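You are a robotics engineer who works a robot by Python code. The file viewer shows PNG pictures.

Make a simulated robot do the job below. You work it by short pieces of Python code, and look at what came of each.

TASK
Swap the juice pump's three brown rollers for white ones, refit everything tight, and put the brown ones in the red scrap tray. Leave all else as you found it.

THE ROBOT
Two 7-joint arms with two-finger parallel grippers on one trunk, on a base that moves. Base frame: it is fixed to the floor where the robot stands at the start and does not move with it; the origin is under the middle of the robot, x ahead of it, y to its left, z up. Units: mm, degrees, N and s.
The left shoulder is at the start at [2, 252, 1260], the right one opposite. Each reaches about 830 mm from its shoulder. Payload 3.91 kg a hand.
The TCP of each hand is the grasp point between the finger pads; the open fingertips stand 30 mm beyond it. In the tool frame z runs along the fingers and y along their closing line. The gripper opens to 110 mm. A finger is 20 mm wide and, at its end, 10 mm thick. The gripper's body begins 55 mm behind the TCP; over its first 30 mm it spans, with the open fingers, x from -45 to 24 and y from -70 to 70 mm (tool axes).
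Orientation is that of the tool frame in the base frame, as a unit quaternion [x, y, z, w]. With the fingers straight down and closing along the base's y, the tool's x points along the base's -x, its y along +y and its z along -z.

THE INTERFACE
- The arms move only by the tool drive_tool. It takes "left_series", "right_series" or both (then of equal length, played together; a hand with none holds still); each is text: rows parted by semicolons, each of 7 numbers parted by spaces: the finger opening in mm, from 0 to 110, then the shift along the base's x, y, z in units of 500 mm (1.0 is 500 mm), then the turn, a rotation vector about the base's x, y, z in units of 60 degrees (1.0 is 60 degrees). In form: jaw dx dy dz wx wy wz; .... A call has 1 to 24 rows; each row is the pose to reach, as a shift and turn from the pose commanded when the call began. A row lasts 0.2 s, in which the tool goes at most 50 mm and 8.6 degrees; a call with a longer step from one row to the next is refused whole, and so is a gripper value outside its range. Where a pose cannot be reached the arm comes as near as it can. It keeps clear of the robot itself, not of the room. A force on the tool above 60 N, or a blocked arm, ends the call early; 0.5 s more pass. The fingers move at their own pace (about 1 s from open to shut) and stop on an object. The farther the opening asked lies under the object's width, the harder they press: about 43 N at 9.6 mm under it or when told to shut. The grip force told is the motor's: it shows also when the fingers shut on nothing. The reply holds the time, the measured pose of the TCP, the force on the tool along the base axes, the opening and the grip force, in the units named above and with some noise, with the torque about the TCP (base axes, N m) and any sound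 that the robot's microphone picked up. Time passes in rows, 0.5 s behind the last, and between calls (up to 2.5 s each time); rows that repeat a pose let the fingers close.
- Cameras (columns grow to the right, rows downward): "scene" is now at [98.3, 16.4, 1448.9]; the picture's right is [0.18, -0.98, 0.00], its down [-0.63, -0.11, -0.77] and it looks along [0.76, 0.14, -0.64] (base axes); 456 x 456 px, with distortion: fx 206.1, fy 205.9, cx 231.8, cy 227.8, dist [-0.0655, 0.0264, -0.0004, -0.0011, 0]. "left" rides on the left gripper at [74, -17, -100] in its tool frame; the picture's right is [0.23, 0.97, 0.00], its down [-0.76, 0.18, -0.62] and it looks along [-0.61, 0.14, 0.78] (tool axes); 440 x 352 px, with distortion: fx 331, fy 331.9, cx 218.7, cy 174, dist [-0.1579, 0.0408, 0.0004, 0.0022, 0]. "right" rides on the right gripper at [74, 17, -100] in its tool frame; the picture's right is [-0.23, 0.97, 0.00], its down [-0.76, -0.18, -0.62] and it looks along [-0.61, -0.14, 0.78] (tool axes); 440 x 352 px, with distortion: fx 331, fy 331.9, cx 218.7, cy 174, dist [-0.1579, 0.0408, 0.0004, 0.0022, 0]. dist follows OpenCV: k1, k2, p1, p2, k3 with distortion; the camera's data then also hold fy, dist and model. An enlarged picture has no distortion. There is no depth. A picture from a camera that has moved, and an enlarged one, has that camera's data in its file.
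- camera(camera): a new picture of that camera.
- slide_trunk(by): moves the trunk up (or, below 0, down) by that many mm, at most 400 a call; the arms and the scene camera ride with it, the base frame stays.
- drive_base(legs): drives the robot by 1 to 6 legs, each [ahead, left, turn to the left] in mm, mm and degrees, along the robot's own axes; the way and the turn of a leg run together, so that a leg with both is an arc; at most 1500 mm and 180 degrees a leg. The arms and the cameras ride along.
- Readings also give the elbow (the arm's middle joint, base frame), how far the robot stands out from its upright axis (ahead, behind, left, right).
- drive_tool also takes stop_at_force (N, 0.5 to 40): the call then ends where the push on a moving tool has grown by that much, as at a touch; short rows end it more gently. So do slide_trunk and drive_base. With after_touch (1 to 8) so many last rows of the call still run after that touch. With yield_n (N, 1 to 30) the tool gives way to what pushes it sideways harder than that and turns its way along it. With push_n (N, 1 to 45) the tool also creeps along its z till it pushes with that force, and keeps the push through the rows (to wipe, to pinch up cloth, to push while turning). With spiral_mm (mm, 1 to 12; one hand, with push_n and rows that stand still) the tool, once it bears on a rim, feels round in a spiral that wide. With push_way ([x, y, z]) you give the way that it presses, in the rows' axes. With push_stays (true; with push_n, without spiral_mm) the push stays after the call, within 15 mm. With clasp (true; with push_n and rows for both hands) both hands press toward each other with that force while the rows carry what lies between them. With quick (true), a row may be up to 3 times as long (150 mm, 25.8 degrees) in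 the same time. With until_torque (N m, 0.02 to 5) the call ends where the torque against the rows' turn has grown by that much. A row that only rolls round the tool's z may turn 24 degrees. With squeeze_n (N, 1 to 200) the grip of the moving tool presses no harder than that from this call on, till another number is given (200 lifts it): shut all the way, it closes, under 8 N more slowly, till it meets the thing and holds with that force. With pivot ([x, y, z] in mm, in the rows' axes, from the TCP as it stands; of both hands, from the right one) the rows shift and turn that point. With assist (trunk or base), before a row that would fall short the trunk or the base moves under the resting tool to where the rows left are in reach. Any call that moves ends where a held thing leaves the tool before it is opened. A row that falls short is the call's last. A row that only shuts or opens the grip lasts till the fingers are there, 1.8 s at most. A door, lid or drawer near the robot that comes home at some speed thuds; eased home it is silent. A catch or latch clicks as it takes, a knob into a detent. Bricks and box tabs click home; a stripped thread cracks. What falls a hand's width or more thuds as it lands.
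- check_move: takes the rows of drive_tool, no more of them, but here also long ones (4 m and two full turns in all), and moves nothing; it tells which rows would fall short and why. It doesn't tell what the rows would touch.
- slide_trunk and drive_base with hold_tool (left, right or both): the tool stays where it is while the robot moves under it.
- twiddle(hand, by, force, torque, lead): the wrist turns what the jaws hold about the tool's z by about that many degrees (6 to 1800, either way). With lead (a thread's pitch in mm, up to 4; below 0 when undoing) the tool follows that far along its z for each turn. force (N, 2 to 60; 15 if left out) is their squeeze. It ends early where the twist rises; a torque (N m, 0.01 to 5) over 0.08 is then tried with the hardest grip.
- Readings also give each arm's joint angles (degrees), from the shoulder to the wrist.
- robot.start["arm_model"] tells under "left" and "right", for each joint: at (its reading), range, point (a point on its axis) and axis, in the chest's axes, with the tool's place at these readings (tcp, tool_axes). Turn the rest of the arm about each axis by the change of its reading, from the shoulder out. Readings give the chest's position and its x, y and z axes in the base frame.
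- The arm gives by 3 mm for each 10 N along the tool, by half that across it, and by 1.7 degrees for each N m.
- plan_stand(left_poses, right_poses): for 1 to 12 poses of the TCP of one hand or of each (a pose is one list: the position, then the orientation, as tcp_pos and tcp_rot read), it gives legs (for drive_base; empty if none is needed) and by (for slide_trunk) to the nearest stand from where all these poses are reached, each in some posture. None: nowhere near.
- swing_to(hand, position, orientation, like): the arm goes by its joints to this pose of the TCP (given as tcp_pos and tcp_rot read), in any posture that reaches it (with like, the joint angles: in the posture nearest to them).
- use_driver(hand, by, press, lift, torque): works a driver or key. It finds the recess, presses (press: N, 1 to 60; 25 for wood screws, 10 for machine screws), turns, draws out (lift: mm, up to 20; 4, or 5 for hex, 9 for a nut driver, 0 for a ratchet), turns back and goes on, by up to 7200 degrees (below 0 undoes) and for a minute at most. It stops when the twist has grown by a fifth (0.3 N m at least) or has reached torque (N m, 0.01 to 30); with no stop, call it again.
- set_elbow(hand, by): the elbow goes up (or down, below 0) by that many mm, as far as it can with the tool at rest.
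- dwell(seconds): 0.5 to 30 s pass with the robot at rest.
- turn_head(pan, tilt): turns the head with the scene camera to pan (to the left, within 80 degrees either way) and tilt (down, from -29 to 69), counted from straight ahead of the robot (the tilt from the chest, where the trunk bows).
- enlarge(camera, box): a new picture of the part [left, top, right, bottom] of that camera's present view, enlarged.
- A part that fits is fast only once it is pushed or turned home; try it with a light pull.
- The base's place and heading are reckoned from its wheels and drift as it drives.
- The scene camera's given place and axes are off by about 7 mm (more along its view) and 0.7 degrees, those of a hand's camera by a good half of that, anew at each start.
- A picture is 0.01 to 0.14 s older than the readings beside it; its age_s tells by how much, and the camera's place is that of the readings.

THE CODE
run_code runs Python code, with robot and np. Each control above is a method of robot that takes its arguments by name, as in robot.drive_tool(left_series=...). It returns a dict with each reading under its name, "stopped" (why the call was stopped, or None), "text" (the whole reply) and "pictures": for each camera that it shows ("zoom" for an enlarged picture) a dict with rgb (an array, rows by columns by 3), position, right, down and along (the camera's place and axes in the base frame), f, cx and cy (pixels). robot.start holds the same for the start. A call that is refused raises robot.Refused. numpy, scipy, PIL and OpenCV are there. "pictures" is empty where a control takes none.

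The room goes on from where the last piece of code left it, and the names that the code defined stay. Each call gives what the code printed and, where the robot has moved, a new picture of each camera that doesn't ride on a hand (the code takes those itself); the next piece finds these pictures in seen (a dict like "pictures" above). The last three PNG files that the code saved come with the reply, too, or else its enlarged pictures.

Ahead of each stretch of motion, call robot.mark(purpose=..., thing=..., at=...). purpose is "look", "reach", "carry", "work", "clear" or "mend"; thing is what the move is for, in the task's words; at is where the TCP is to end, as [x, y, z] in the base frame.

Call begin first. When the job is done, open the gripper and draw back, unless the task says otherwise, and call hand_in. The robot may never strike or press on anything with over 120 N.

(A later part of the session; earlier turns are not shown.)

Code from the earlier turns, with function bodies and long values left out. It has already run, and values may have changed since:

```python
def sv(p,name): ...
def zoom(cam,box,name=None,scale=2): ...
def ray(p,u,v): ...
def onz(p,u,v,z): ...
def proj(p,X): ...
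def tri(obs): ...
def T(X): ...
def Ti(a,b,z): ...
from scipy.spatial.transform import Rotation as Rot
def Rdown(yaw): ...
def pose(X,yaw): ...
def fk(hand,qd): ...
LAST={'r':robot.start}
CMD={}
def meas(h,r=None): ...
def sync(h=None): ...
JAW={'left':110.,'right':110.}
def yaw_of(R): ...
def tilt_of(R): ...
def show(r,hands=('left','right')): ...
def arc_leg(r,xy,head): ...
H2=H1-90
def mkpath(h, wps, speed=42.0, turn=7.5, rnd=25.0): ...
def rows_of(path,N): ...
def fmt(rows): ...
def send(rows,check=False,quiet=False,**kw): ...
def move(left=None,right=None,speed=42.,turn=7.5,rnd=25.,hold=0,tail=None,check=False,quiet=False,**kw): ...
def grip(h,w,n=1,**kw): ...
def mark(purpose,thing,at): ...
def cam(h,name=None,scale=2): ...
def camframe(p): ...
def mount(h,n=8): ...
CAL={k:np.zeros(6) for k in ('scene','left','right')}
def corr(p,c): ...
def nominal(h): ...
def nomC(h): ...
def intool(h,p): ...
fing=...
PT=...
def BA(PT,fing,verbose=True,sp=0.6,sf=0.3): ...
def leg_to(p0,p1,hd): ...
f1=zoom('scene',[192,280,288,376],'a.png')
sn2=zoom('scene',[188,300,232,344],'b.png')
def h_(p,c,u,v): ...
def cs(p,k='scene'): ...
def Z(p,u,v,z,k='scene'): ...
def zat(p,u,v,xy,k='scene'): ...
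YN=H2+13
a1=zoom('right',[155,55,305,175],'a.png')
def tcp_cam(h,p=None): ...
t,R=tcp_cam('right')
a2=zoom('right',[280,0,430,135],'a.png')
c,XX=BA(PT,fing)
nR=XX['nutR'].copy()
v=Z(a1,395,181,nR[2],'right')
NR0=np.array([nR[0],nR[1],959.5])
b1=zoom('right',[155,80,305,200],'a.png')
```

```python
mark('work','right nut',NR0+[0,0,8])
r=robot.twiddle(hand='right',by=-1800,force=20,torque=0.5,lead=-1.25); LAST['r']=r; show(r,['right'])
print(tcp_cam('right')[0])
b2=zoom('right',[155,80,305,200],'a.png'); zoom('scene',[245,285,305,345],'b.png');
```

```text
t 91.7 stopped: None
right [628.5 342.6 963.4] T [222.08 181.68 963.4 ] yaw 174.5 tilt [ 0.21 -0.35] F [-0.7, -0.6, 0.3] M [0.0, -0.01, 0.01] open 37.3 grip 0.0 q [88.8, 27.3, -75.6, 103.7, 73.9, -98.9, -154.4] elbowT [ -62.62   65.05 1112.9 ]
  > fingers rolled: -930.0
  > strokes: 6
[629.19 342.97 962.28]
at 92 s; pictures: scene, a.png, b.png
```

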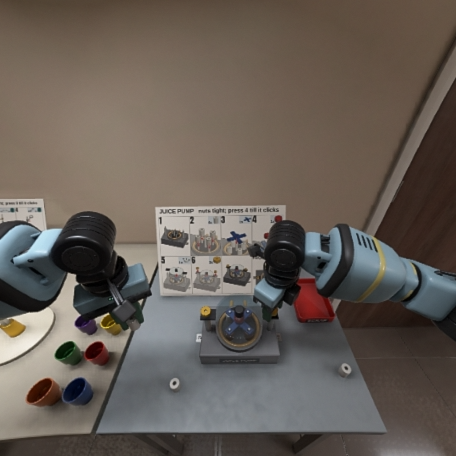

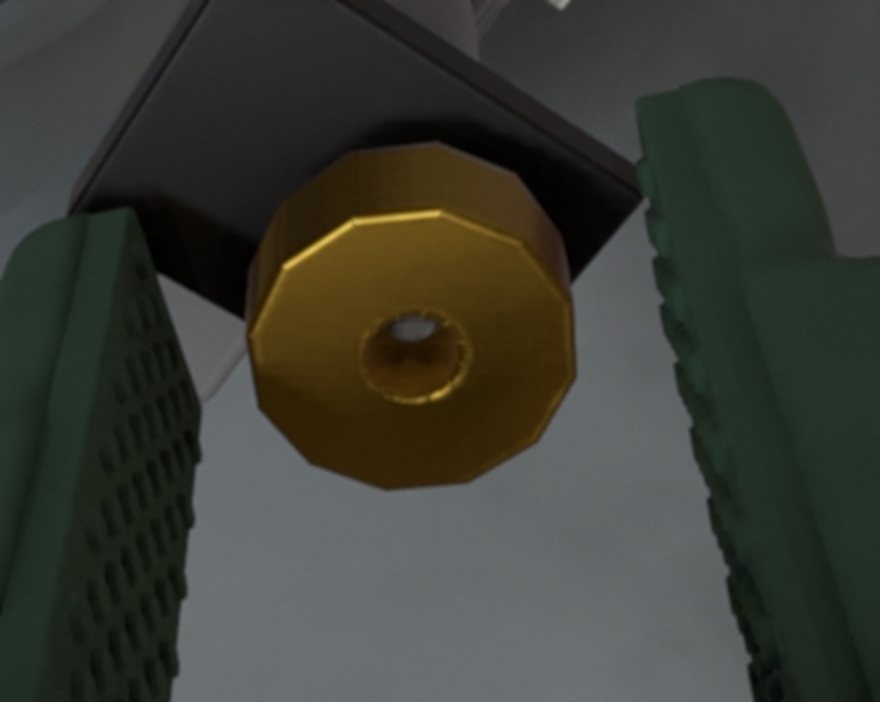

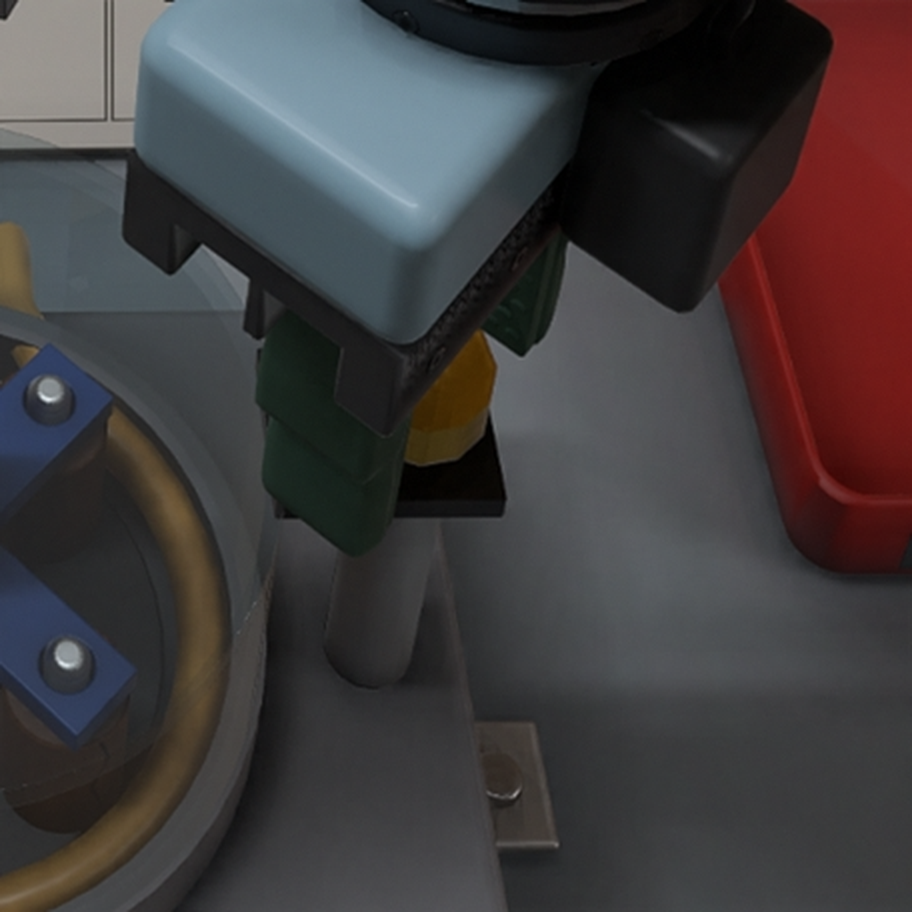

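```python
print('before',zat(b1,408,345,nR,'right'),'now',zat(b2,414,357,nR,'right'))
def circ_size(p,k,uv1,uv2,z): return np.linalg.norm(Z(p,*uv1,z,k)-Z(p,*uv2,z,k))
for z in (942,944,946,948):
    print(z,Z(b1,408,345,z,'right'),circ_size(b1,'right',(408,191),(408,480),z),Z(b2,414,357,z,'right'),circ_size(b2,'right',(250,342),(577,375),z),circ_size(b2,'right',(441,212),(388,489),z))
print('ear corner back-outer',T(Z(b2,643,197,926.5,'right')),'back-inner',T(Z(b2,72,208,926,'right')))
print('stud top before',zat(b1,405,325,nR,'right'),'now',zat(b2,412,327,nR,'right'))
```

```text
before [630.65 344.21 942.05] now [628.99 342.4  945.38]
942 [630.67 344.19 942.  ] 24.746995522283186 [626.93 343.   942.  ] 24.97235171271386 24.86627688038598
944 [629.8  345.11 944.  ] 24.327993844296547 [628.15 342.65 944.  ] 24.563344681258673 24.459007184396107
946 [628.93 346.03 946.  ] 23.908992166309822 [629.37 342.3  946.  ] 24.154337649803534 24.051737488406335
948 [628.06 346.94 948.  ] 23.489990488323063 [630.58 341.94 948.  ] 23.745330618348394 23.64446779241643
ear corner back-outer [208.67 195.37 926.5 ] back-inner [245.94 168.33 926.  ]
stud top before [630.52 344.08 939.28] now [629.01 342.46 941.17]
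at 92 s; pictures: none, as the robot has not moved
```

```python
r=robot.twiddle(hand='right',by=-1800,force=20,lead=-1.0); LAST['r']=r; show(r,['right'])
print(tcp_cam('right')[0])
b3=zoom('right',[155,80,305,200],'a.png'); zoom('scene',[245,285,305,345],'b.png');
```

```text
t 130.3 stopped: it has come off its thread and is still held
right [629.  342.9 969.4] T [222.66 181.74 969.4 ] yaw 174.6 tilt [ 0.11 -0.12] F [-0.2, -0.5, -0.7] M [-0.02, -0.02, 0.0] open 22.5 grip 20.3 q [91.4, 27.7, -77.6, 103.7, 76.4, -97.6, -154.0] elbowT [ -63.13   67.91 1124.4 ]
  > fingers rolled: -540.0
  > strokes: 4
  > stopped: it has come off its thread and is still held
[628.86 344.25 969.32]
at 130 s; pictures: scene, a.png, b.png
```

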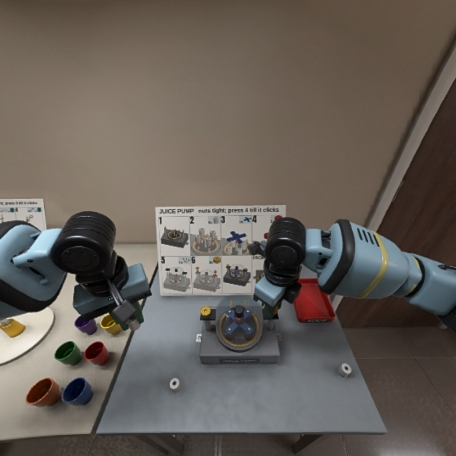

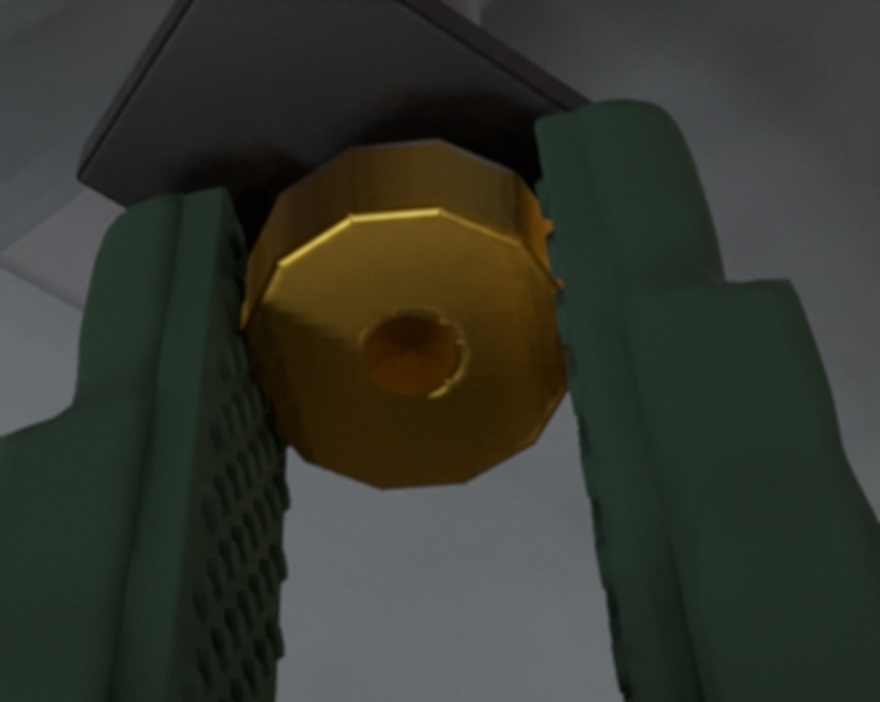

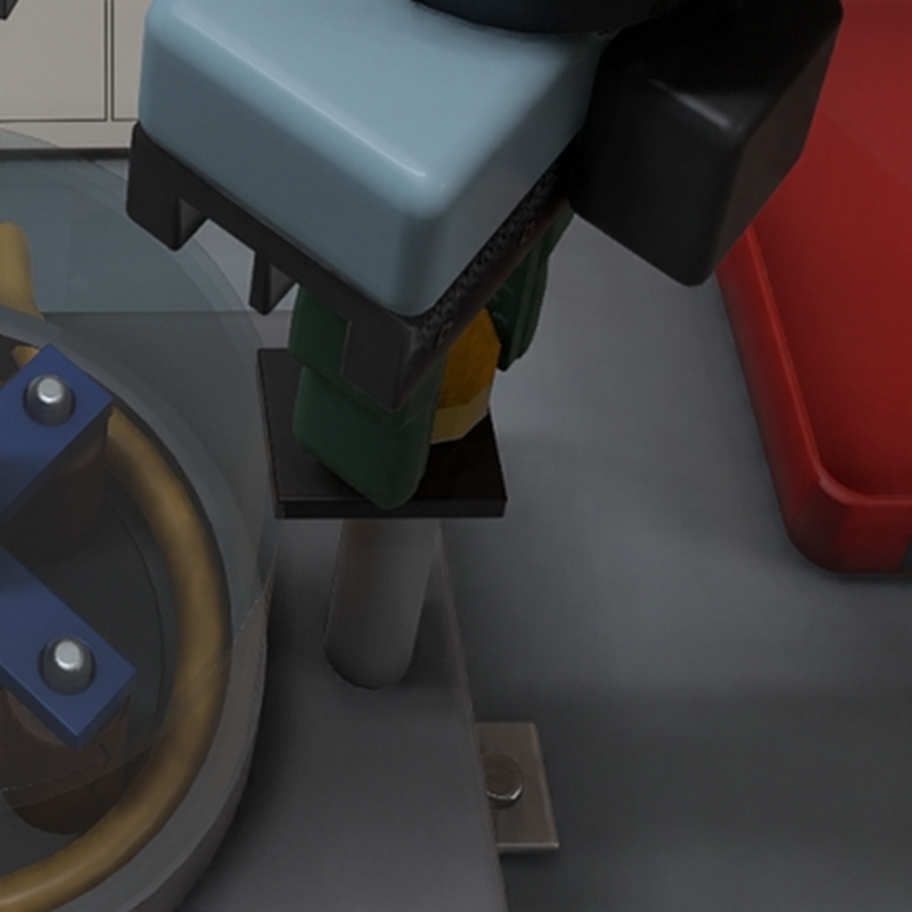

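```python
def sync(h=None):
    for k in ([h] if h else ['left','right']):
        a,Ra=meas(k); b,Rb=tcp_cam(k); CMD[k]=((a+b)/2,Rot.concatenate([Ra,Rb]).mean())
def where(h):
    a,Ra=meas(h); b,Rb=tcp_cam(h); print(h,'cmd',T(CMD[h][0]),'read',T(a),'cam',T(b),'tilt',tilt_of(Ra),tilt_of(Rb),'yaw %.1f %.1f'%(yaw_of(Ra),yaw_of(Rb)))
sync('right'); JAW['right']=17.
RAW_NUT_R=CMD['right'][0].copy()
PN1=Ti(190,45,828)
mark('carry','right nut',PN1)
p=CMD['right'][0]
r=move(right=[(p+[0,0,18],Rdown(172),None),(Ti(205,110,985),Rdown(135),None),(Ti(190,45,925),Rdown(90),None),(Ti(190,45,840),Rdown(65),None)],turn=8)
r=move(right=[(Ti(190,45,822),None,None)],speed=4,stop_at_force=3)
where('right')
n1=zoom('right',[155,80,305,200],'a.png')
```

```text
t 133.7 stopped: None
right [520.6 432.6 839.1] T [189.11  45.1  839.1 ] yaw 65.0 tilt [-0.22  0.13] F [-0.1, -0.6, 0.5] M [0.04, 0.01, -0.02] open 22.3 grip 25.6 q [69.3, 37.7, -83.5, 124.5, 55.0, -92.4, -33.7] elbowT [-114.25   -5.3  1034.  ]
  > right joints allow a turn about the tool's z of: [230.0, -170.0]
t 135.2 stopped: stopped in row 5 (right hand): the force on the tool changed by as much as was asked; the commanded pose now lies on the row's line, as far along as the tool got
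right [520.5 433.4 831. ] T [189.51  44.39 831.  ] yaw 64.9 tilt [-0.06  0.1 ] F [-0.1, 0.2, 1.3] M [0.0, -0.01, 0.0] open 22.3 grip 24.9 q [68.5, 37.6, -83.9, 123.6, 53.9, -91.5, -33.9] elbowT [-112.03   -9.63 1029.7 ]
  > right joints allow a turn about the tool's z of: [230.0, -170.0]
  > stopped in row 5 (right hand): the force on the tool changed by as much as was asked; the commanded pose now lies on the row's line, as far along as the tool got
right cmd [189.36  44.41 831.07] read [189.51  44.39 831.  ] cam [189.21  44.43 831.14] tilt [-0.06  0.1 ] [-0.11  0.22] yaw 64.9 64.9
at 135 s; pictures: scene, a.png
```

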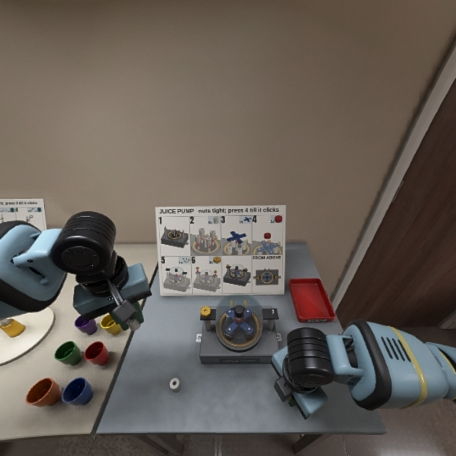

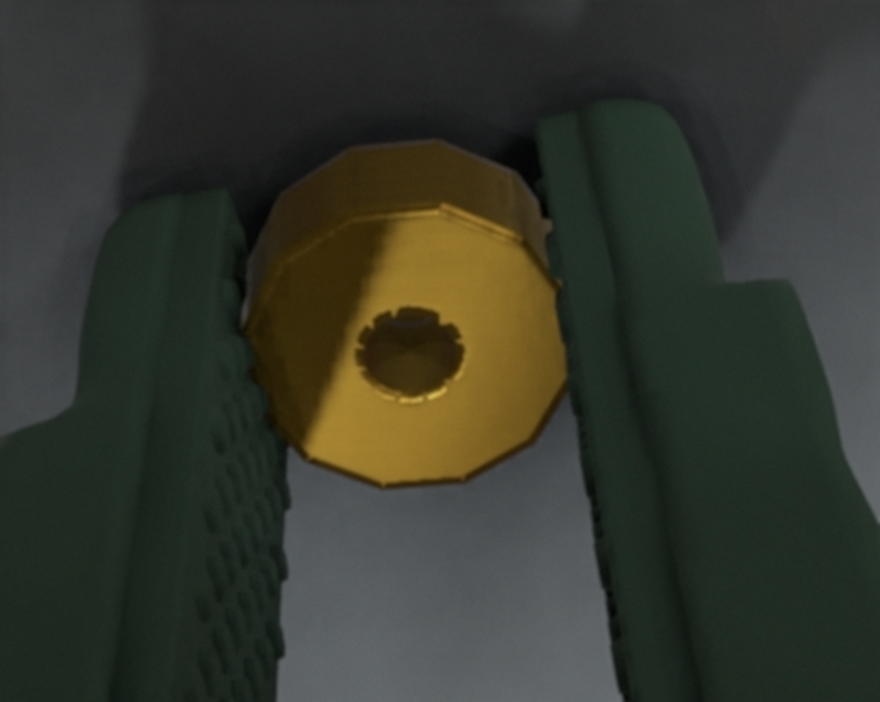

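```python
PN1=CMD['right'][0].copy()
nL=Z(sn2,370,213,nR[2]); print(T(nL))
mark('clear','right nut',PN1+[0,0,25])
r=grip('right',38,quiet=True)
sync('left')
mark('reach','left nut',[nL[0],nL[1],960])
r=move(right=[(PN1+[0,0,30],Rdown(62),40),(Ti(225,50,940),Rdown(35),42),(Ti(330,110,1005),Rdown(-10),None),([nL[0],nL[1],1005],Rdown(YN+4),None),([nL[0],nL[1],985],Rdown(YN+2),None)],
       left=[(Ti(600,50,1022),None,None)],turn=8)
where('right')
a3=zoom('right',[155,55,305,175],'a.png'); a3f=cam('right','b.png')
```

```text
[387.43 179.49 941.93]
t 139.2 stopped: None
left [ 852.1  672.9 1021.4] T [ 598.52   49.81 1021.4 ] yaw -23.5 tilt [-0.02 -0.11] F [0.3, -0.5, -0.5] M [0.03, 0.06, 0.01] open 19.5 grip 23.9 q [86.6, 68.4, -65.5, 137.9, 88.0, -98.6, 97.1] elbowT [ 863.33  -94.94 1165.  ]
right [760.9 443.9 984.7] T [388.77 179.29 984.7 ] yaw -38.4 tilt [-0.4 -0.1] F [-0.8, 1.0, 0.0] M [-0.01, 0.0, 0.0] open 41.6 grip 0.0 q [96.5, 0.6, -81.4, 81.5, 77.2, -96.8, 64.9] elbowT [  93.31   95.27 1147.  ]
  > left joints allow a turn about the tool's z of: [270.0, -70.0]
  > right joints allow a turn about the tool's z of: [110.0, -230.0]
right cmd [387.43 179.49 985.  ] read [388.77 179.29 984.7 ] cam [389.04 179.73 984.62] tilt [-0.4 -0.1] [-0.25 -0.21] yaw -38.4 -38.3
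at 139 s; pictures: scene, a.png, b.png
```

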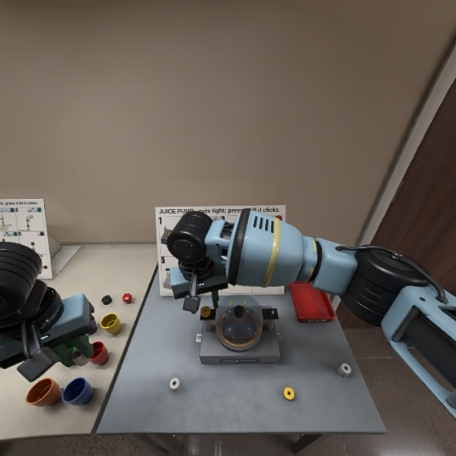

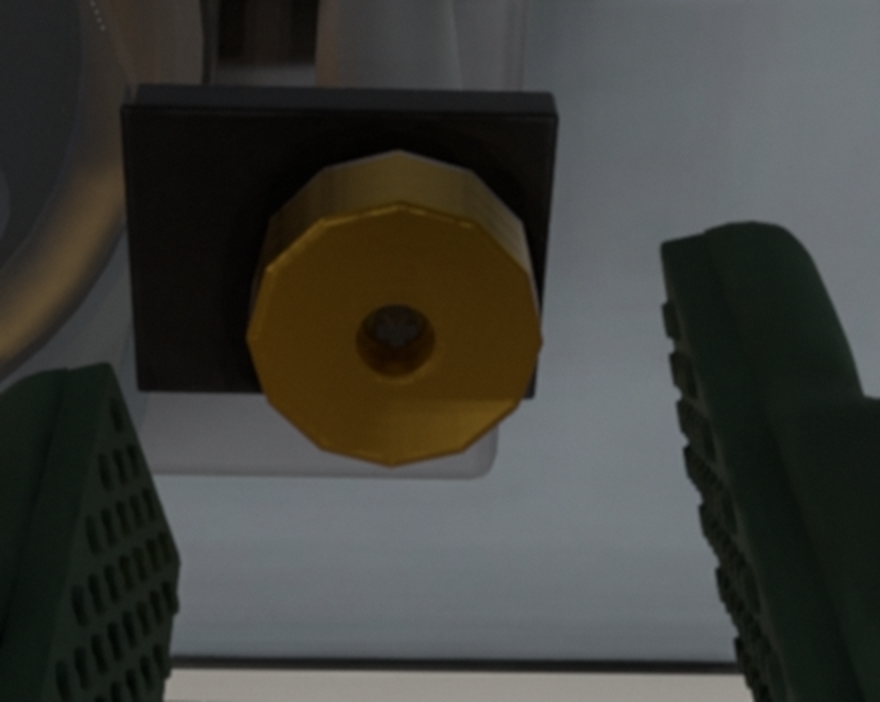

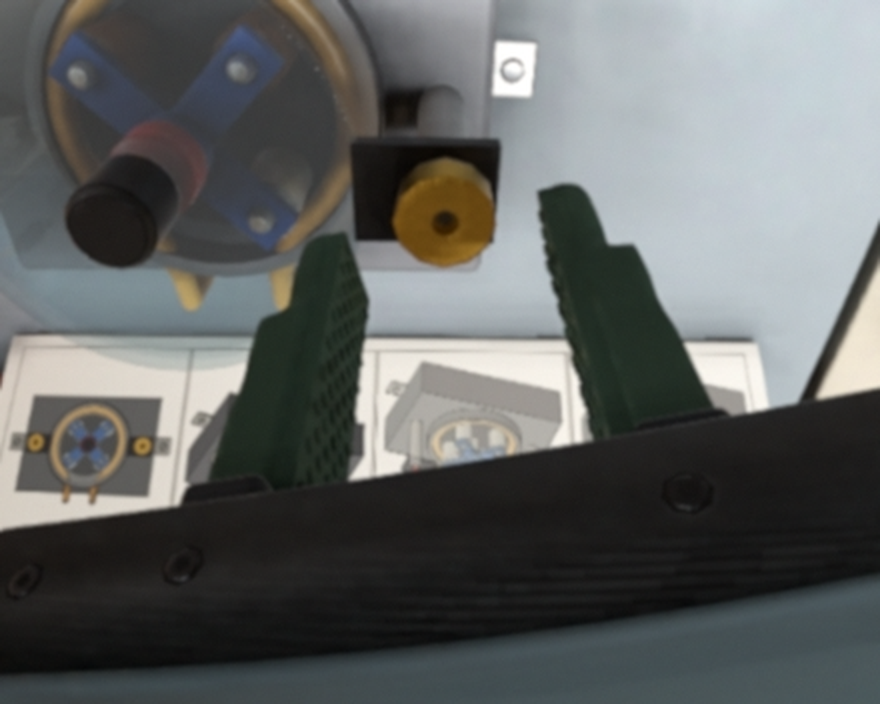

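```python
def tz(h,p,u,v,z):
    o,d=ray(corr(intool(h,p),CAL[h]),u/2,v/2); return o+d*(z-o[2])/d[2]
for z in (41,43,45): print(z,tz('right',a3,396,340,z),np.linalg.norm(tz('right',a3,248,340,z)-tz('right',a3,543,342,z)),'| first nut',tz('right',a1,397,317,z),np.linalg.norm(tz('right',a1,249,312,z)-tz('right',a1,545,315,z)))
print('gripped first nut',tz('right',b1,408,345,18.5),tz('right',b3,411,355,17.5))
PT['nutL']=[h_(a3,'right',396,340),h_(sn2,'scene',370,213)]
PT['earLo']=[h_(a3,'right',558,115),h_(sn2,'scene',257,389)];PT['earLi']=[h_(a3,'right',122,107),h_(sn2,'scene',566,387)]
PT['tabL']=[h_(a3f,'right',538,42),h_(sn2,'scene',169,861)]
c,XX=BA(PT,fing)
```

```text
41 [ 0.8  -0.42 41.  ] 24.809143683372366 | first nut [ 2.86  0.13 41.  ] 24.645482550195535
43 [-0.23 -0.64 43.  ] 25.157774578442666 | first nut [ 1.86 -0.07 43.  ] 24.991813594530317
45 [-1.26 -0.85 45.  ] 25.50640547351296 | first nut [ 0.85 -0.28 45.  ] 25.338144638865103
gripped first nut [-0.12  0.08 18.5 ] [-0.39  0.23 17.5 ]
scene [-0.7  -2.25  5.06 -0.26 -0.32  0.28]
left [-1.52  2.01  6.62  0.01  0.06  0.17]
right [-1.92  0.96 -0.89  0.03 -0.08  0.06]
g [ 0.85  0.11 -0.19] cost 10.929354474620144 n 192 max 1.839714667260057 8
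w1 [701.39  11.76 828.72] [ 83.35 490.75 828.72]
st [783.14  37.31 802.62] [164.21 518.97 802.62]
bf [666.24 189.42 801.85] [161.05 327.16 801.85]
nutR [629.18 342.66 941.66] [222.66 182.04 941.66]
earRo [609.79 345.31 926.63] [208.67 168.35 926.63]
earRi [640.08 367.67 925.31] [246.32 168.46 925.31]
tab1 [590.41 327.07 799.25] [182.24 171.44 799.25]
tab2 [604.07 309.09 799.34] [182.49 194.02 799.34]
bR [665.14 183.01 805.77] [156.35 331.66 805.77]
bN [697.24 173.71 853.9 ] [176.57 358.26 853.9 ]
bL [979.63 433.99 814.34] [558.46 317.65 814.34]
bL2 [923.   383.86 816.88] [483.11 324.13 816.88]
bL3 [940.16 357.06 877.17] [480.91 355.88 877.17]
nutL [762.17 441.48 937.99] [388.35 181.99 937.99]
earLo [764.08 461.72 924.11] [401.95 166.88 924.11]
earLi [733.48 438.98 925.31] [363.83 166.89 925.31]
tabL [785.46 475.02 797.52] [427.04 168.95 797.52]
at 139 s; pictures: none, as the robot has not moved
```

```python
def toolshift(h,v):
    p,R=CMD[h]; return p+R.apply(v)
tgt=toolshift('right',[0.1,-0.5,24.7]); NL0=tgt.copy(); print(T(tgt))
r=move(right=[(tgt,None,34)],speed=18)
where('right')
mark('work','left nut',tgt+[0,0,8])
r=robot.twiddle(hand='right',by=-1800,force=20,torque=0.5,lead=-1.0); LAST['r']=r; show(r,['right'])
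if not r['stopped']:
    r=robot.twiddle(hand='right',by=-1800,force=20,lead=-1.0); LAST['r']=r; show(r,['right'])
where('right')
b4=zoom('right',[155,80,305,200],'a.png')
```

```text
[386.92 179.52 960.3 ]
t 140.1 stopped: None
right [759.9 442.9 959.6] T [387.37 179.5  959.6 ] yaw -38.4 tilt [-0.4 -0.1] F [-1.1, -0.4, -0.4] M [-0.03, 0.03, -0.01] open 34.2 grip 0.0 q [94.3, 0.6, -82.8, 80.8, 75.2, -94.9, 64.3] elbowT [  92.21   96.08 1133.6 ]
  > right joints allow a turn about the tool's z of: [120.0, -230.0]
right cmd [386.92 179.52 960.3 ] read [387.37 179.5  959.6 ] cam [388.74 181.11 958.92] tilt [-0.4 -0.1] [-0.25 -0.12] yaw -38.4 -38.3
t 201.1 stopped: None
right [758.  444.5 963.2] T [386.8  177.08 963.2 ] yaw 171.3 tilt [0.6 0.3] F [-0.9, 0.1, 0.3] M [-0.01, 0.0, -0.02] open 36.3 grip 0.1 q [91.0, 0.9, -78.3, 82.1, 71.2, -97.9, -146.0] elbowT [  88.27   88.3  1116.3 ]
  > fingers rolled: -930.0
  > strokes: 6
t 240.5 stopped: it has come off its thread and is still held
right [758.3 443.4 968.4] T [386.38 178.14 968.4 ] yaw 171.3 tilt [0.47 0.19] F [-0.5, 0.7, -0.3] M [0.01, 0.01, -0.02] open 22.5 grip 20.5 q [90.2, 0.3, -76.1, 82.1, 70.0, -100.1, -146.4] elbowT [  94.98   88.66 1111.  ]
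  > fingers rolled: -540.0
  > strokes: 4
  > stopped: it has come off its thread and is still held
right cmd [386.92 179.52 960.3 ] read [386.38 178.14 968.4 ] cam [386.3  178.91 969.3 ] tilt [0.47 0.19] [0.31 0.16] yaw 171.3 171.3
at 241 s; pictures: scene, a.png
```

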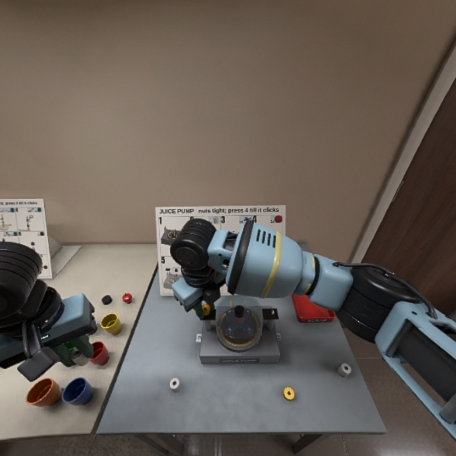

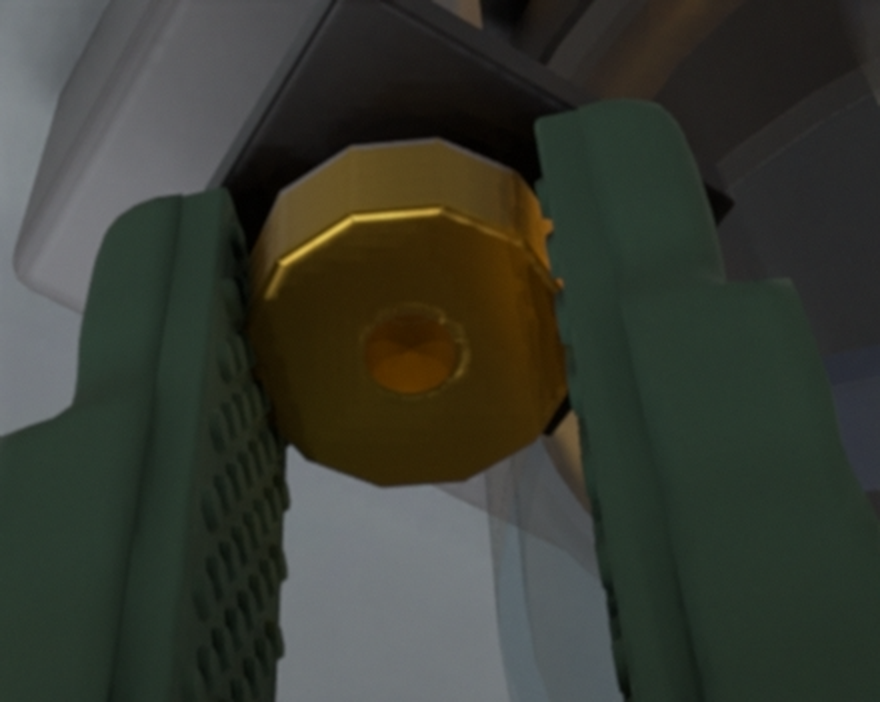

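```python
sync('right'); JAW['right']=17.
RAW_NUT_L=CMD['right'][0].copy()
mark('carry','left nut',Ti(247,42,831))
p=CMD['right'][0]
r=move(right=[(p+[0,0,18],Rdown(169),None),(Ti(345,105,990),Rdown(135),None),(Ti(250,42,950),Rdown(90),None),(Ti(247,42,840),Rdown(65),None)],turn=8)
r=move(right=[(Ti(247,42,825),None,None)],speed=4,stop_at_force=3)
where('right'); PN2=CMD['right'][0].copy()
assert r['stopped']
mark('clear','left nut',PN2+[0,0,25])
r=grip('right',38,quiet=True)
PC=(RAW_NUT_L+RAW_NUT_R)/2; print(T(PC))
mark('reach','cover',[PC[0],PC[1],958])
r=move(right=[(PN2+[0,0,30],Rdown(62),40),(Ti(255,50,940),Rdown(25),42),(Ti(285,115,1005),Rdown(-20),None),([PC[0],PC[1],1005],Rdown(H2+3),None),([PC[0],PC[1],988],Rdown(H2),None)],turn=8)
where('right')
k1=zoom('right',[155,55,305,175],'a.png'); k1f=cam('right','b.png')
```

```text
t 244.0 stopped: None
right [565.3 470.8 841.2] T [247.77  41.08 841.2 ] yaw 65.1 tilt [-0.41  0.01] F [-0.4, -0.1, -0.1] M [0.02, 0.02, 0.0] open 22.4 grip 25.3 q [72.8, 27.3, -87.6, 119.5, 56.2, -93.2, -27.3] elbowT [ -59.91   23.84 1031.3 ]
  > right joints allow a turn about the tool's z of: [220.0, -160.0]
t 245.4 stopped: stopped in row 5 (right hand): the force on the tool changed by as much as was asked; the commanded pose now lies on the row's line, as far along as the tool got
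right [565.6 470.  830.7] T [247.54  41.9  830.7 ] yaw 65.1 tilt [-0.38  0.17] F [-0.8, 0.0, 0.0] M [0.01, -0.03, -0.01] open 22.4 grip 25.6 q [72.0, 27.2, -88.2, 118.4, 55.1, -92.3, -27.9] elbowT [ -58.71   20.37 1028.4 ]
  > right joints allow a turn about the tool's z of: [220.0, -160.0]
  > stopped in row 5 (right hand): the force on the tool changed by as much as was asked; the commanded pose now lies on the row's line, as far along as the tool got
right cmd [248.5   41.56 831.21] read [247.54  41.9  830.7 ] cam [249.47  41.23 831.71] tilt [-0.38  0.17] [-0.26  0.11] yaw 65.1 65.3
[304.67 179.84 969.1 ]
t 249.8 stopped: None
right [693.7 392.9 988.2] T [304.41 180.17 988.2 ] yaw -54.0 tilt [-0.36 -0.46] F [-0.7, -0.5, 0.5] M [-0.05, -0.01, -0.06] open 42.6 grip 0.1 q [94.7, 14.4, -78.9, 95.0, 77.3, -99.2, 79.5] elbowT [  10.31   92.81 1137.8 ]
  > right joints allow a turn about the tool's z of: [100.0, -250.0]
right cmd [304.67 179.84 988.  ] read [304.41 180.17 988.2 ] cam [305.23 181.22 988.37] tilt [-0.36 -0.46] [-0.37 -0.54] yaw -54.0 -53.9
at 250 s; pictures: scene, a.png, b.png
```

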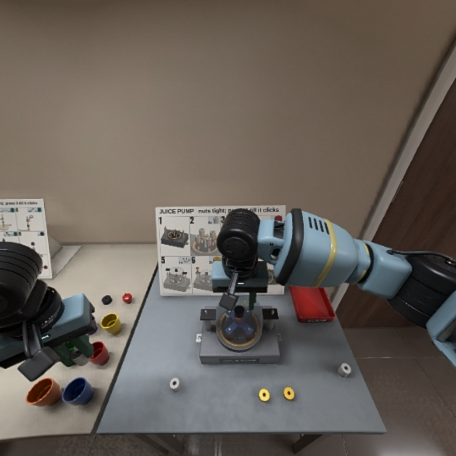

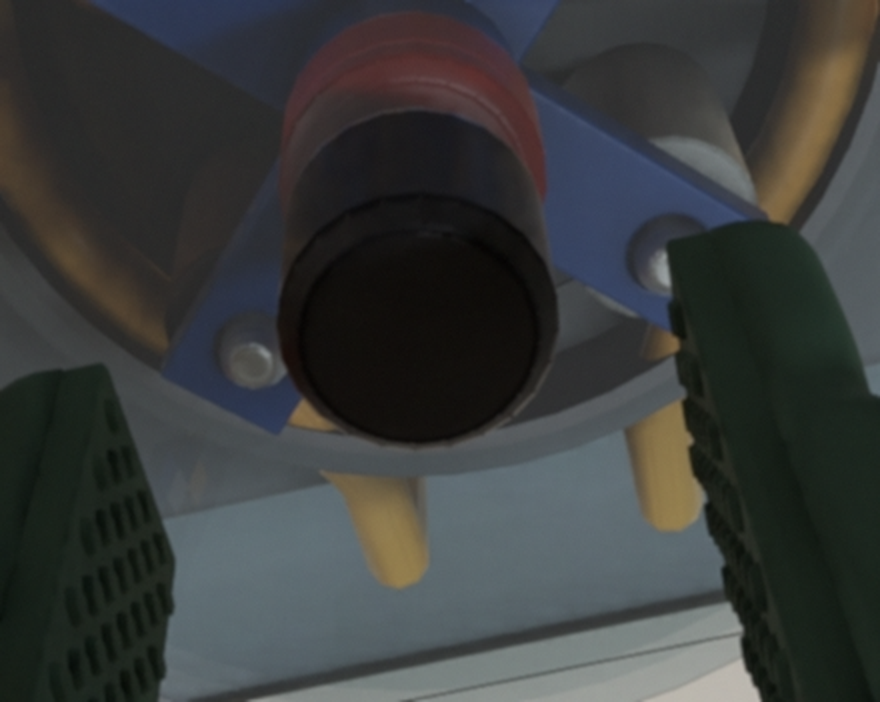

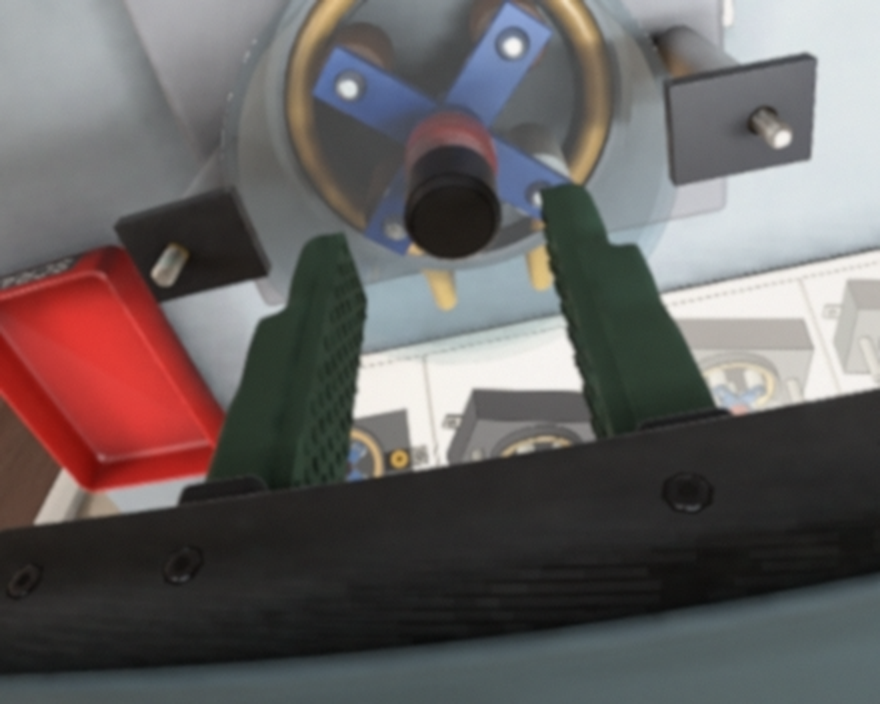

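```python
k2=zoom('right',[45,85,155,173],'a.png'); k3=zoom('right',[325,20,435,108],'b.png')
ks=zoom('scene',[195,295,285,385],'c.png')
PT['knob']=[h_(k1,'right',420,335),h_(a2,'right',587,582),h_(f1,'scene',445,274)]
PT['pFR']=[h_(a2,'right',264,211),h_(f1,'scene',537,454),h_(k1f,'right',348,88)]
PT['pFL']=[h_(a2,'right',672,202),h_(f1,'scene',358,456),h_(k1f,'right',513,46)]
PT['pBR']=[h_(a2,'right',200,580),h_(f1,'scene',525,289),h_(k1,'right',249,360)]
c,XX=BA(PT,fing)
for z in (43,44,45,46): print(z,tz('right',k1,420,335,z),np.linalg.norm(tz('right',k1,279,320,z+2)-tz('right',k1,558,318,z+2)))
```

```text
scene [-0.94 -2.76  4.88 -0.29 -0.3   0.27]
left [-1.51  1.97  6.64 -0.    0.06  0.16]
right [-2.04  0.88 -0.86  0.01 -0.03  0.04]
g [ 0.85  0.12 -0.19] cost 12.244264043398026 n 228 max 1.8443434992384797 8
w1 [701.4   11.75 828.76] [ 83.35 490.77 828.76]
st [783.15  37.32 802.62] [164.23 518.97 802.62]
bf [666.25 189.4  801.86] [161.05 327.18 801.86]
nutR [629.16 342.7  941.75] [222.67 181.99 941.75]
earRo [609.78 345.33 926.71] [208.68 168.33 926.71]
earRi [640.06 367.7  925.39] [246.32 168.42 925.39]
tab1 [590.4  327.12 799.48] [182.26 171.4  799.48]
tab2 [604.05 309.17 799.64] [182.52 193.94 799.64]
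bR [664.95 183.48 806.54] [156.48 331.16 806.54]
bN [697.07 174.12 854.46] [176.68 357.83 854.46]
bL [979.4  434.17 814.77] [558.38 317.37 814.77]
bL2 [922.94 383.97 817.09] [483.13 324.02 817.09]
bL3 [940.17 357.1  877.26] [480.95 355.86 877.26]
nutL [761.8  441.93 939.12] [388.32 181.41 939.12]
earLo [763.81 461.96 924.99] [401.87 166.53 924.99]
earLi [733.44 439.16 925.8 ] [363.9  166.72 925.8 ]
tabL [785.57 475.03 797.42] [427.13 169.   797.42]
knob [696.   392.6  944.43] [306.08 181.79 944.43]
pFR [661.14 396.69 895.17] [280.53 157.71 895.17]
pFL [700.21 426.19 894.46] [329.48 157.33 894.46]
pBR [690.38 358.03 895.87] [280.95 206.18 895.87]
43 [-0.24  1.45 43.  ] 23.92534305866136
44 [-0.75  1.36 44.  ] 24.08885323601792
45 [-1.27  1.27 45.  ] 24.252363413374482
46 [-1.79  1.17 46.  ] 24.415873590731046
at 250 s; pictures: a.png, b.png, c.png
```

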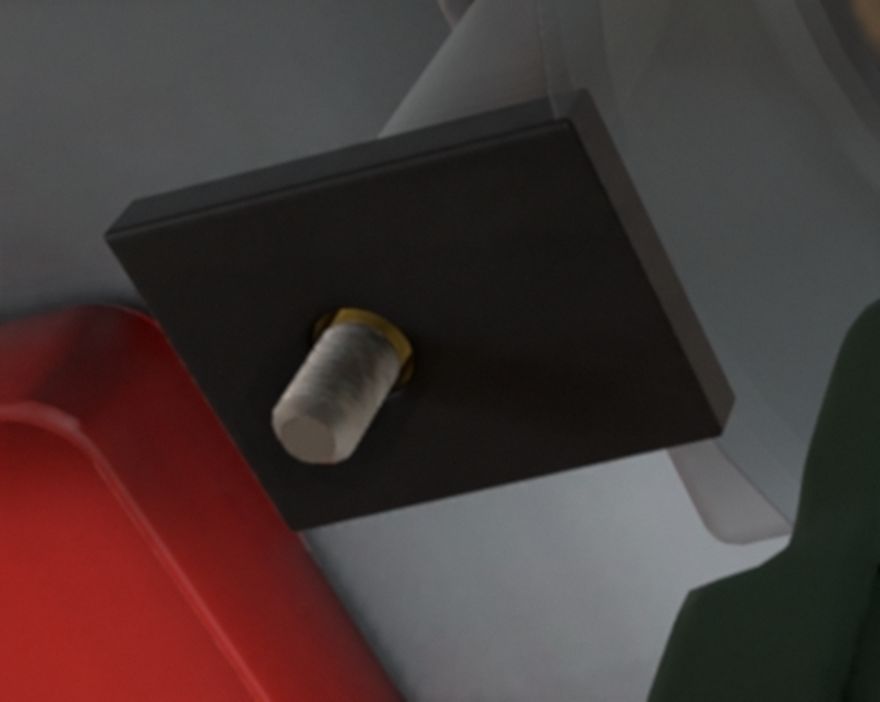

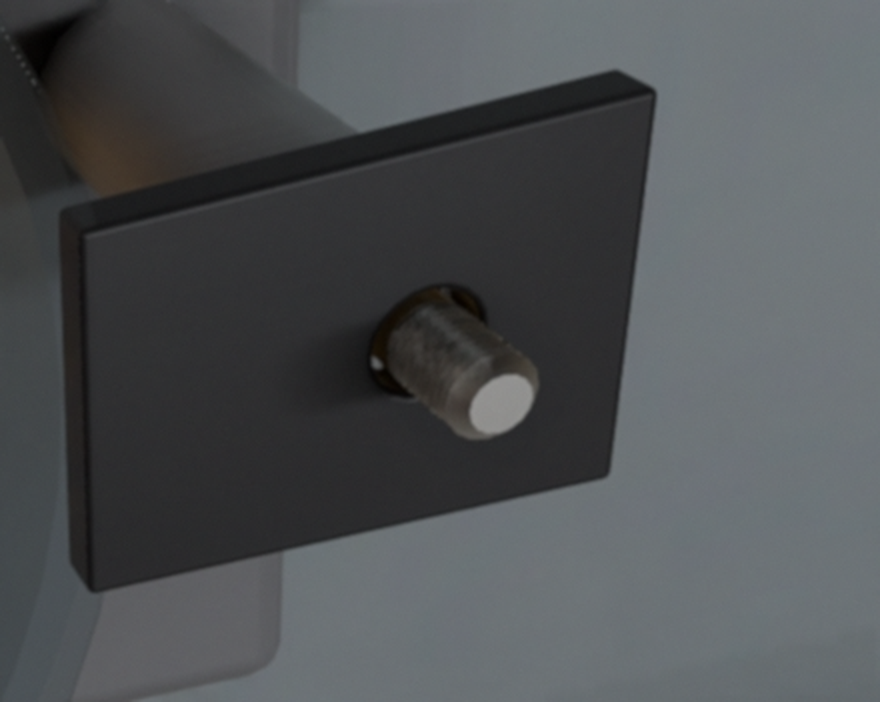

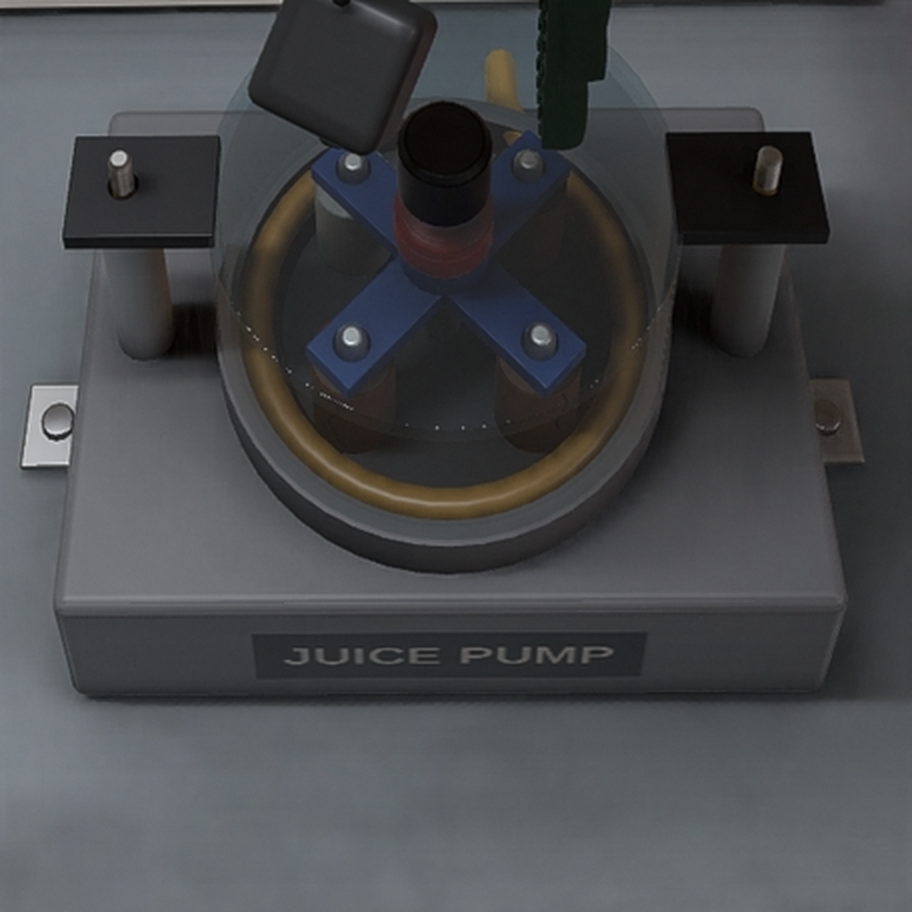

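```python
CAL.update(c)
def level(h):
    a,Ra=meas(h); b,Rb=tcp_cam(h); CMD[h]=(CMD[h][0],Rot.concatenate([Ra,Rb]).mean())
level('right')
kn=toolshift('right',tz('right',k1,420,335,43.8)); print(T(kn))
KG=np.array([kn[0],kn[1],959.5])
r=move(right=[(KG,Rdown(H2),34)],speed=18)
where('right')
r=grip('right',10)
where('right'); KG_meas=(meas('right'),tcp_cam('right'))
kg1=zoom('right',[0,85,150,205],'a.png'); kg2=zoom('right',[320,20,440,116],'b.png'); kgf=cam('right','c.png')
```

```text
[305.59 180.63 944.19]
t 251.0 stopped: None
right [693.9 392.8 959.9] T [304.51 180.37 959.9 ] yaw -53.0 tilt [0.05 0.36] F [0.5, 0.6, -0.5] M [0.01, 0.01, -0.03] open 34.5 grip 0.0 q [92.0, 14.7, -80.2, 94.2, 75.0, -96.3, 77.5] elbowT [  11.87   88.36 1122.9 ]
  > right joints allow a turn about the tool's z of: [100.0, -250.0]
right cmd [305.59 180.63 959.5 ] read [304.51 180.37 959.9 ] cam [305.85 181.86 959.47] tilt [0.05 0.36] [0.06 0.22] yaw -53.0 -52.9
t 251.6 stopped: None
right [694.  392.9 960. ] T [304.65 180.35 960.  ] yaw -53.0 tilt [-0.    0.26] F [-0.2, 0.6, -0.3] M [-0.02, 0.04, -0.02] open 23.0 grip 43.4 q [92.0, 14.7, -80.2, 94.2, 75.0, -96.3, 77.5] elbowT [  11.87   88.36 1122.9 ]
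  > right joints allow a turn about the tool's z of: [100.0, -250.0]
right cmd [305.59 180.63 959.5 ] read [304.65 180.35 960.  ] cam [305.89 181.89 959.58] tilt [-0.    0.26] [0.07 0.21] yaw -53.0 -52.9
at 252 s; pictures: scene, a.png, b.png, c.png
```

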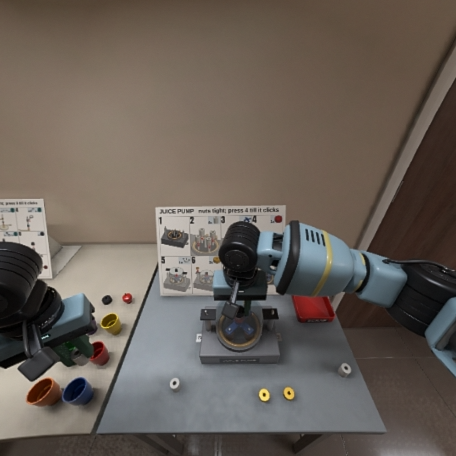

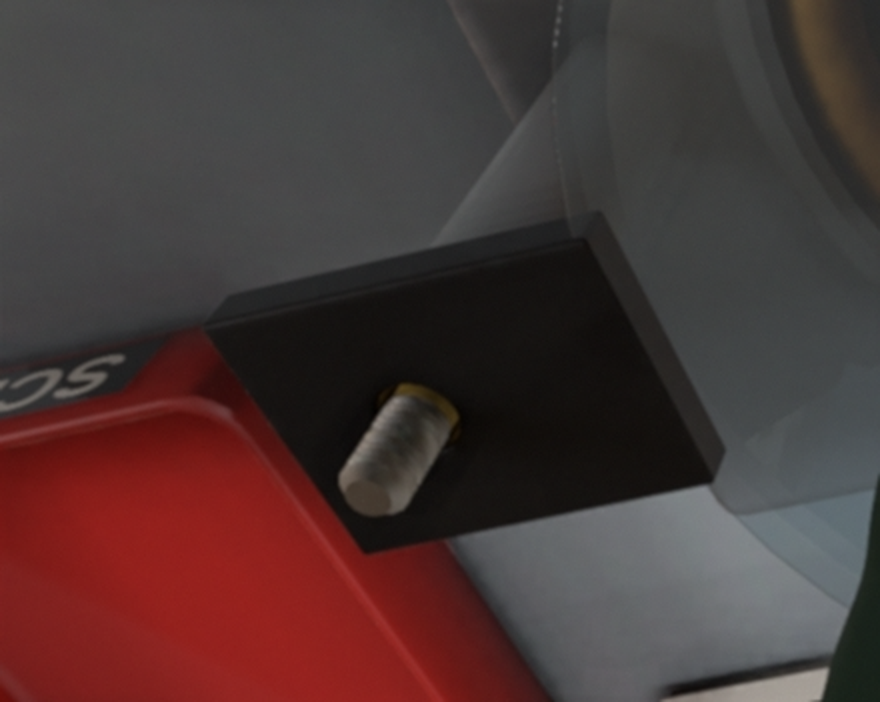

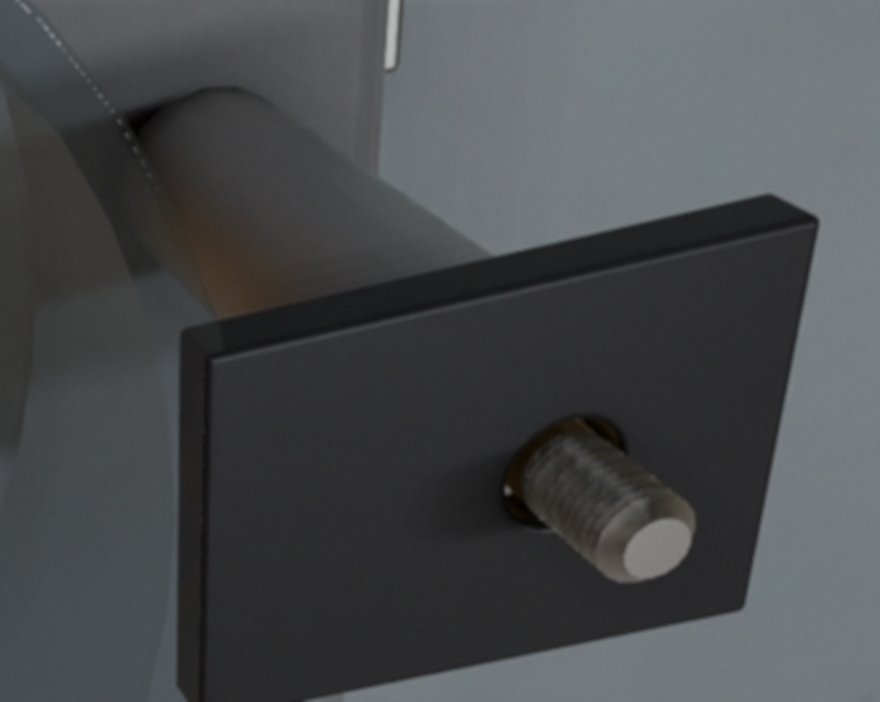

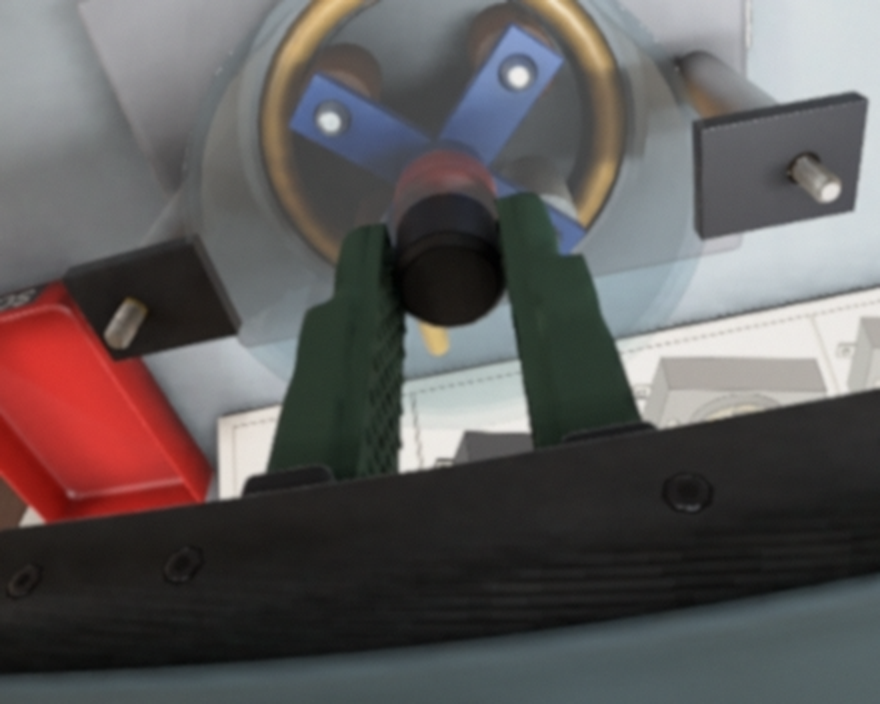

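```python
PCOV=Ti(120,146,892)
mark('carry','cover',PCOV)
r=move(right=[(KG+[0,0,20],None,None)],speed=5,stop_at_force=14)
assert not r['stopped']
kl=cam('right')
w=[(KG+[0,0,90],None,None),(Ti(200,160,1048),Rdown(H2+45),None),(Ti(120,146,1020),Rdown(H2+88),None),(Ti(120,146,905),Rdown(H2+90),None)]
r=move(right=w,check=True)
assert 'every row' in r['text']
r=move(right=w,rnd=18,speed=38)
cv1=cam('right','a.png'); zoom('scene',[260,290,380,410],'b.png');
```

```text
t 253.0 stopped: None
right [693.8 392.2 980.1] T [304.07 180.79 980.1 ] yaw -53.0 tilt [0.05 0.36] F [0.3, 0.1, -1.8] M [-0.01, 0.03, -0.02] open 22.8 grip 42.7 q [93.5, 14.7, -78.7, 94.8, 76.6, -98.2, 78.0] elbowT [  10.66   89.82 1128.5 ]
  > right joints allow a turn about the tool's z of: [100.0, -250.0]
every row is in reach
t 257.0 stopped: None
right [524.8 309.2 904. ] T [118.91 146.67 904.  ] yaw 36.6 tilt [-0.33  0.25] F [-0.1, -0.2, -1.5] M [0.01, -0.01, -0.01] open 22.8 grip 42.5 q [85.7, 46.3, -83.5, 114.1, 72.3, -87.5, -22.1] elbowT [-152.27    7.82 1119.2 ]
  > right joints allow a turn about the tool's z of: [210.0, -150.0]
at 257 s; pictures: scene, a.png, b.png
```

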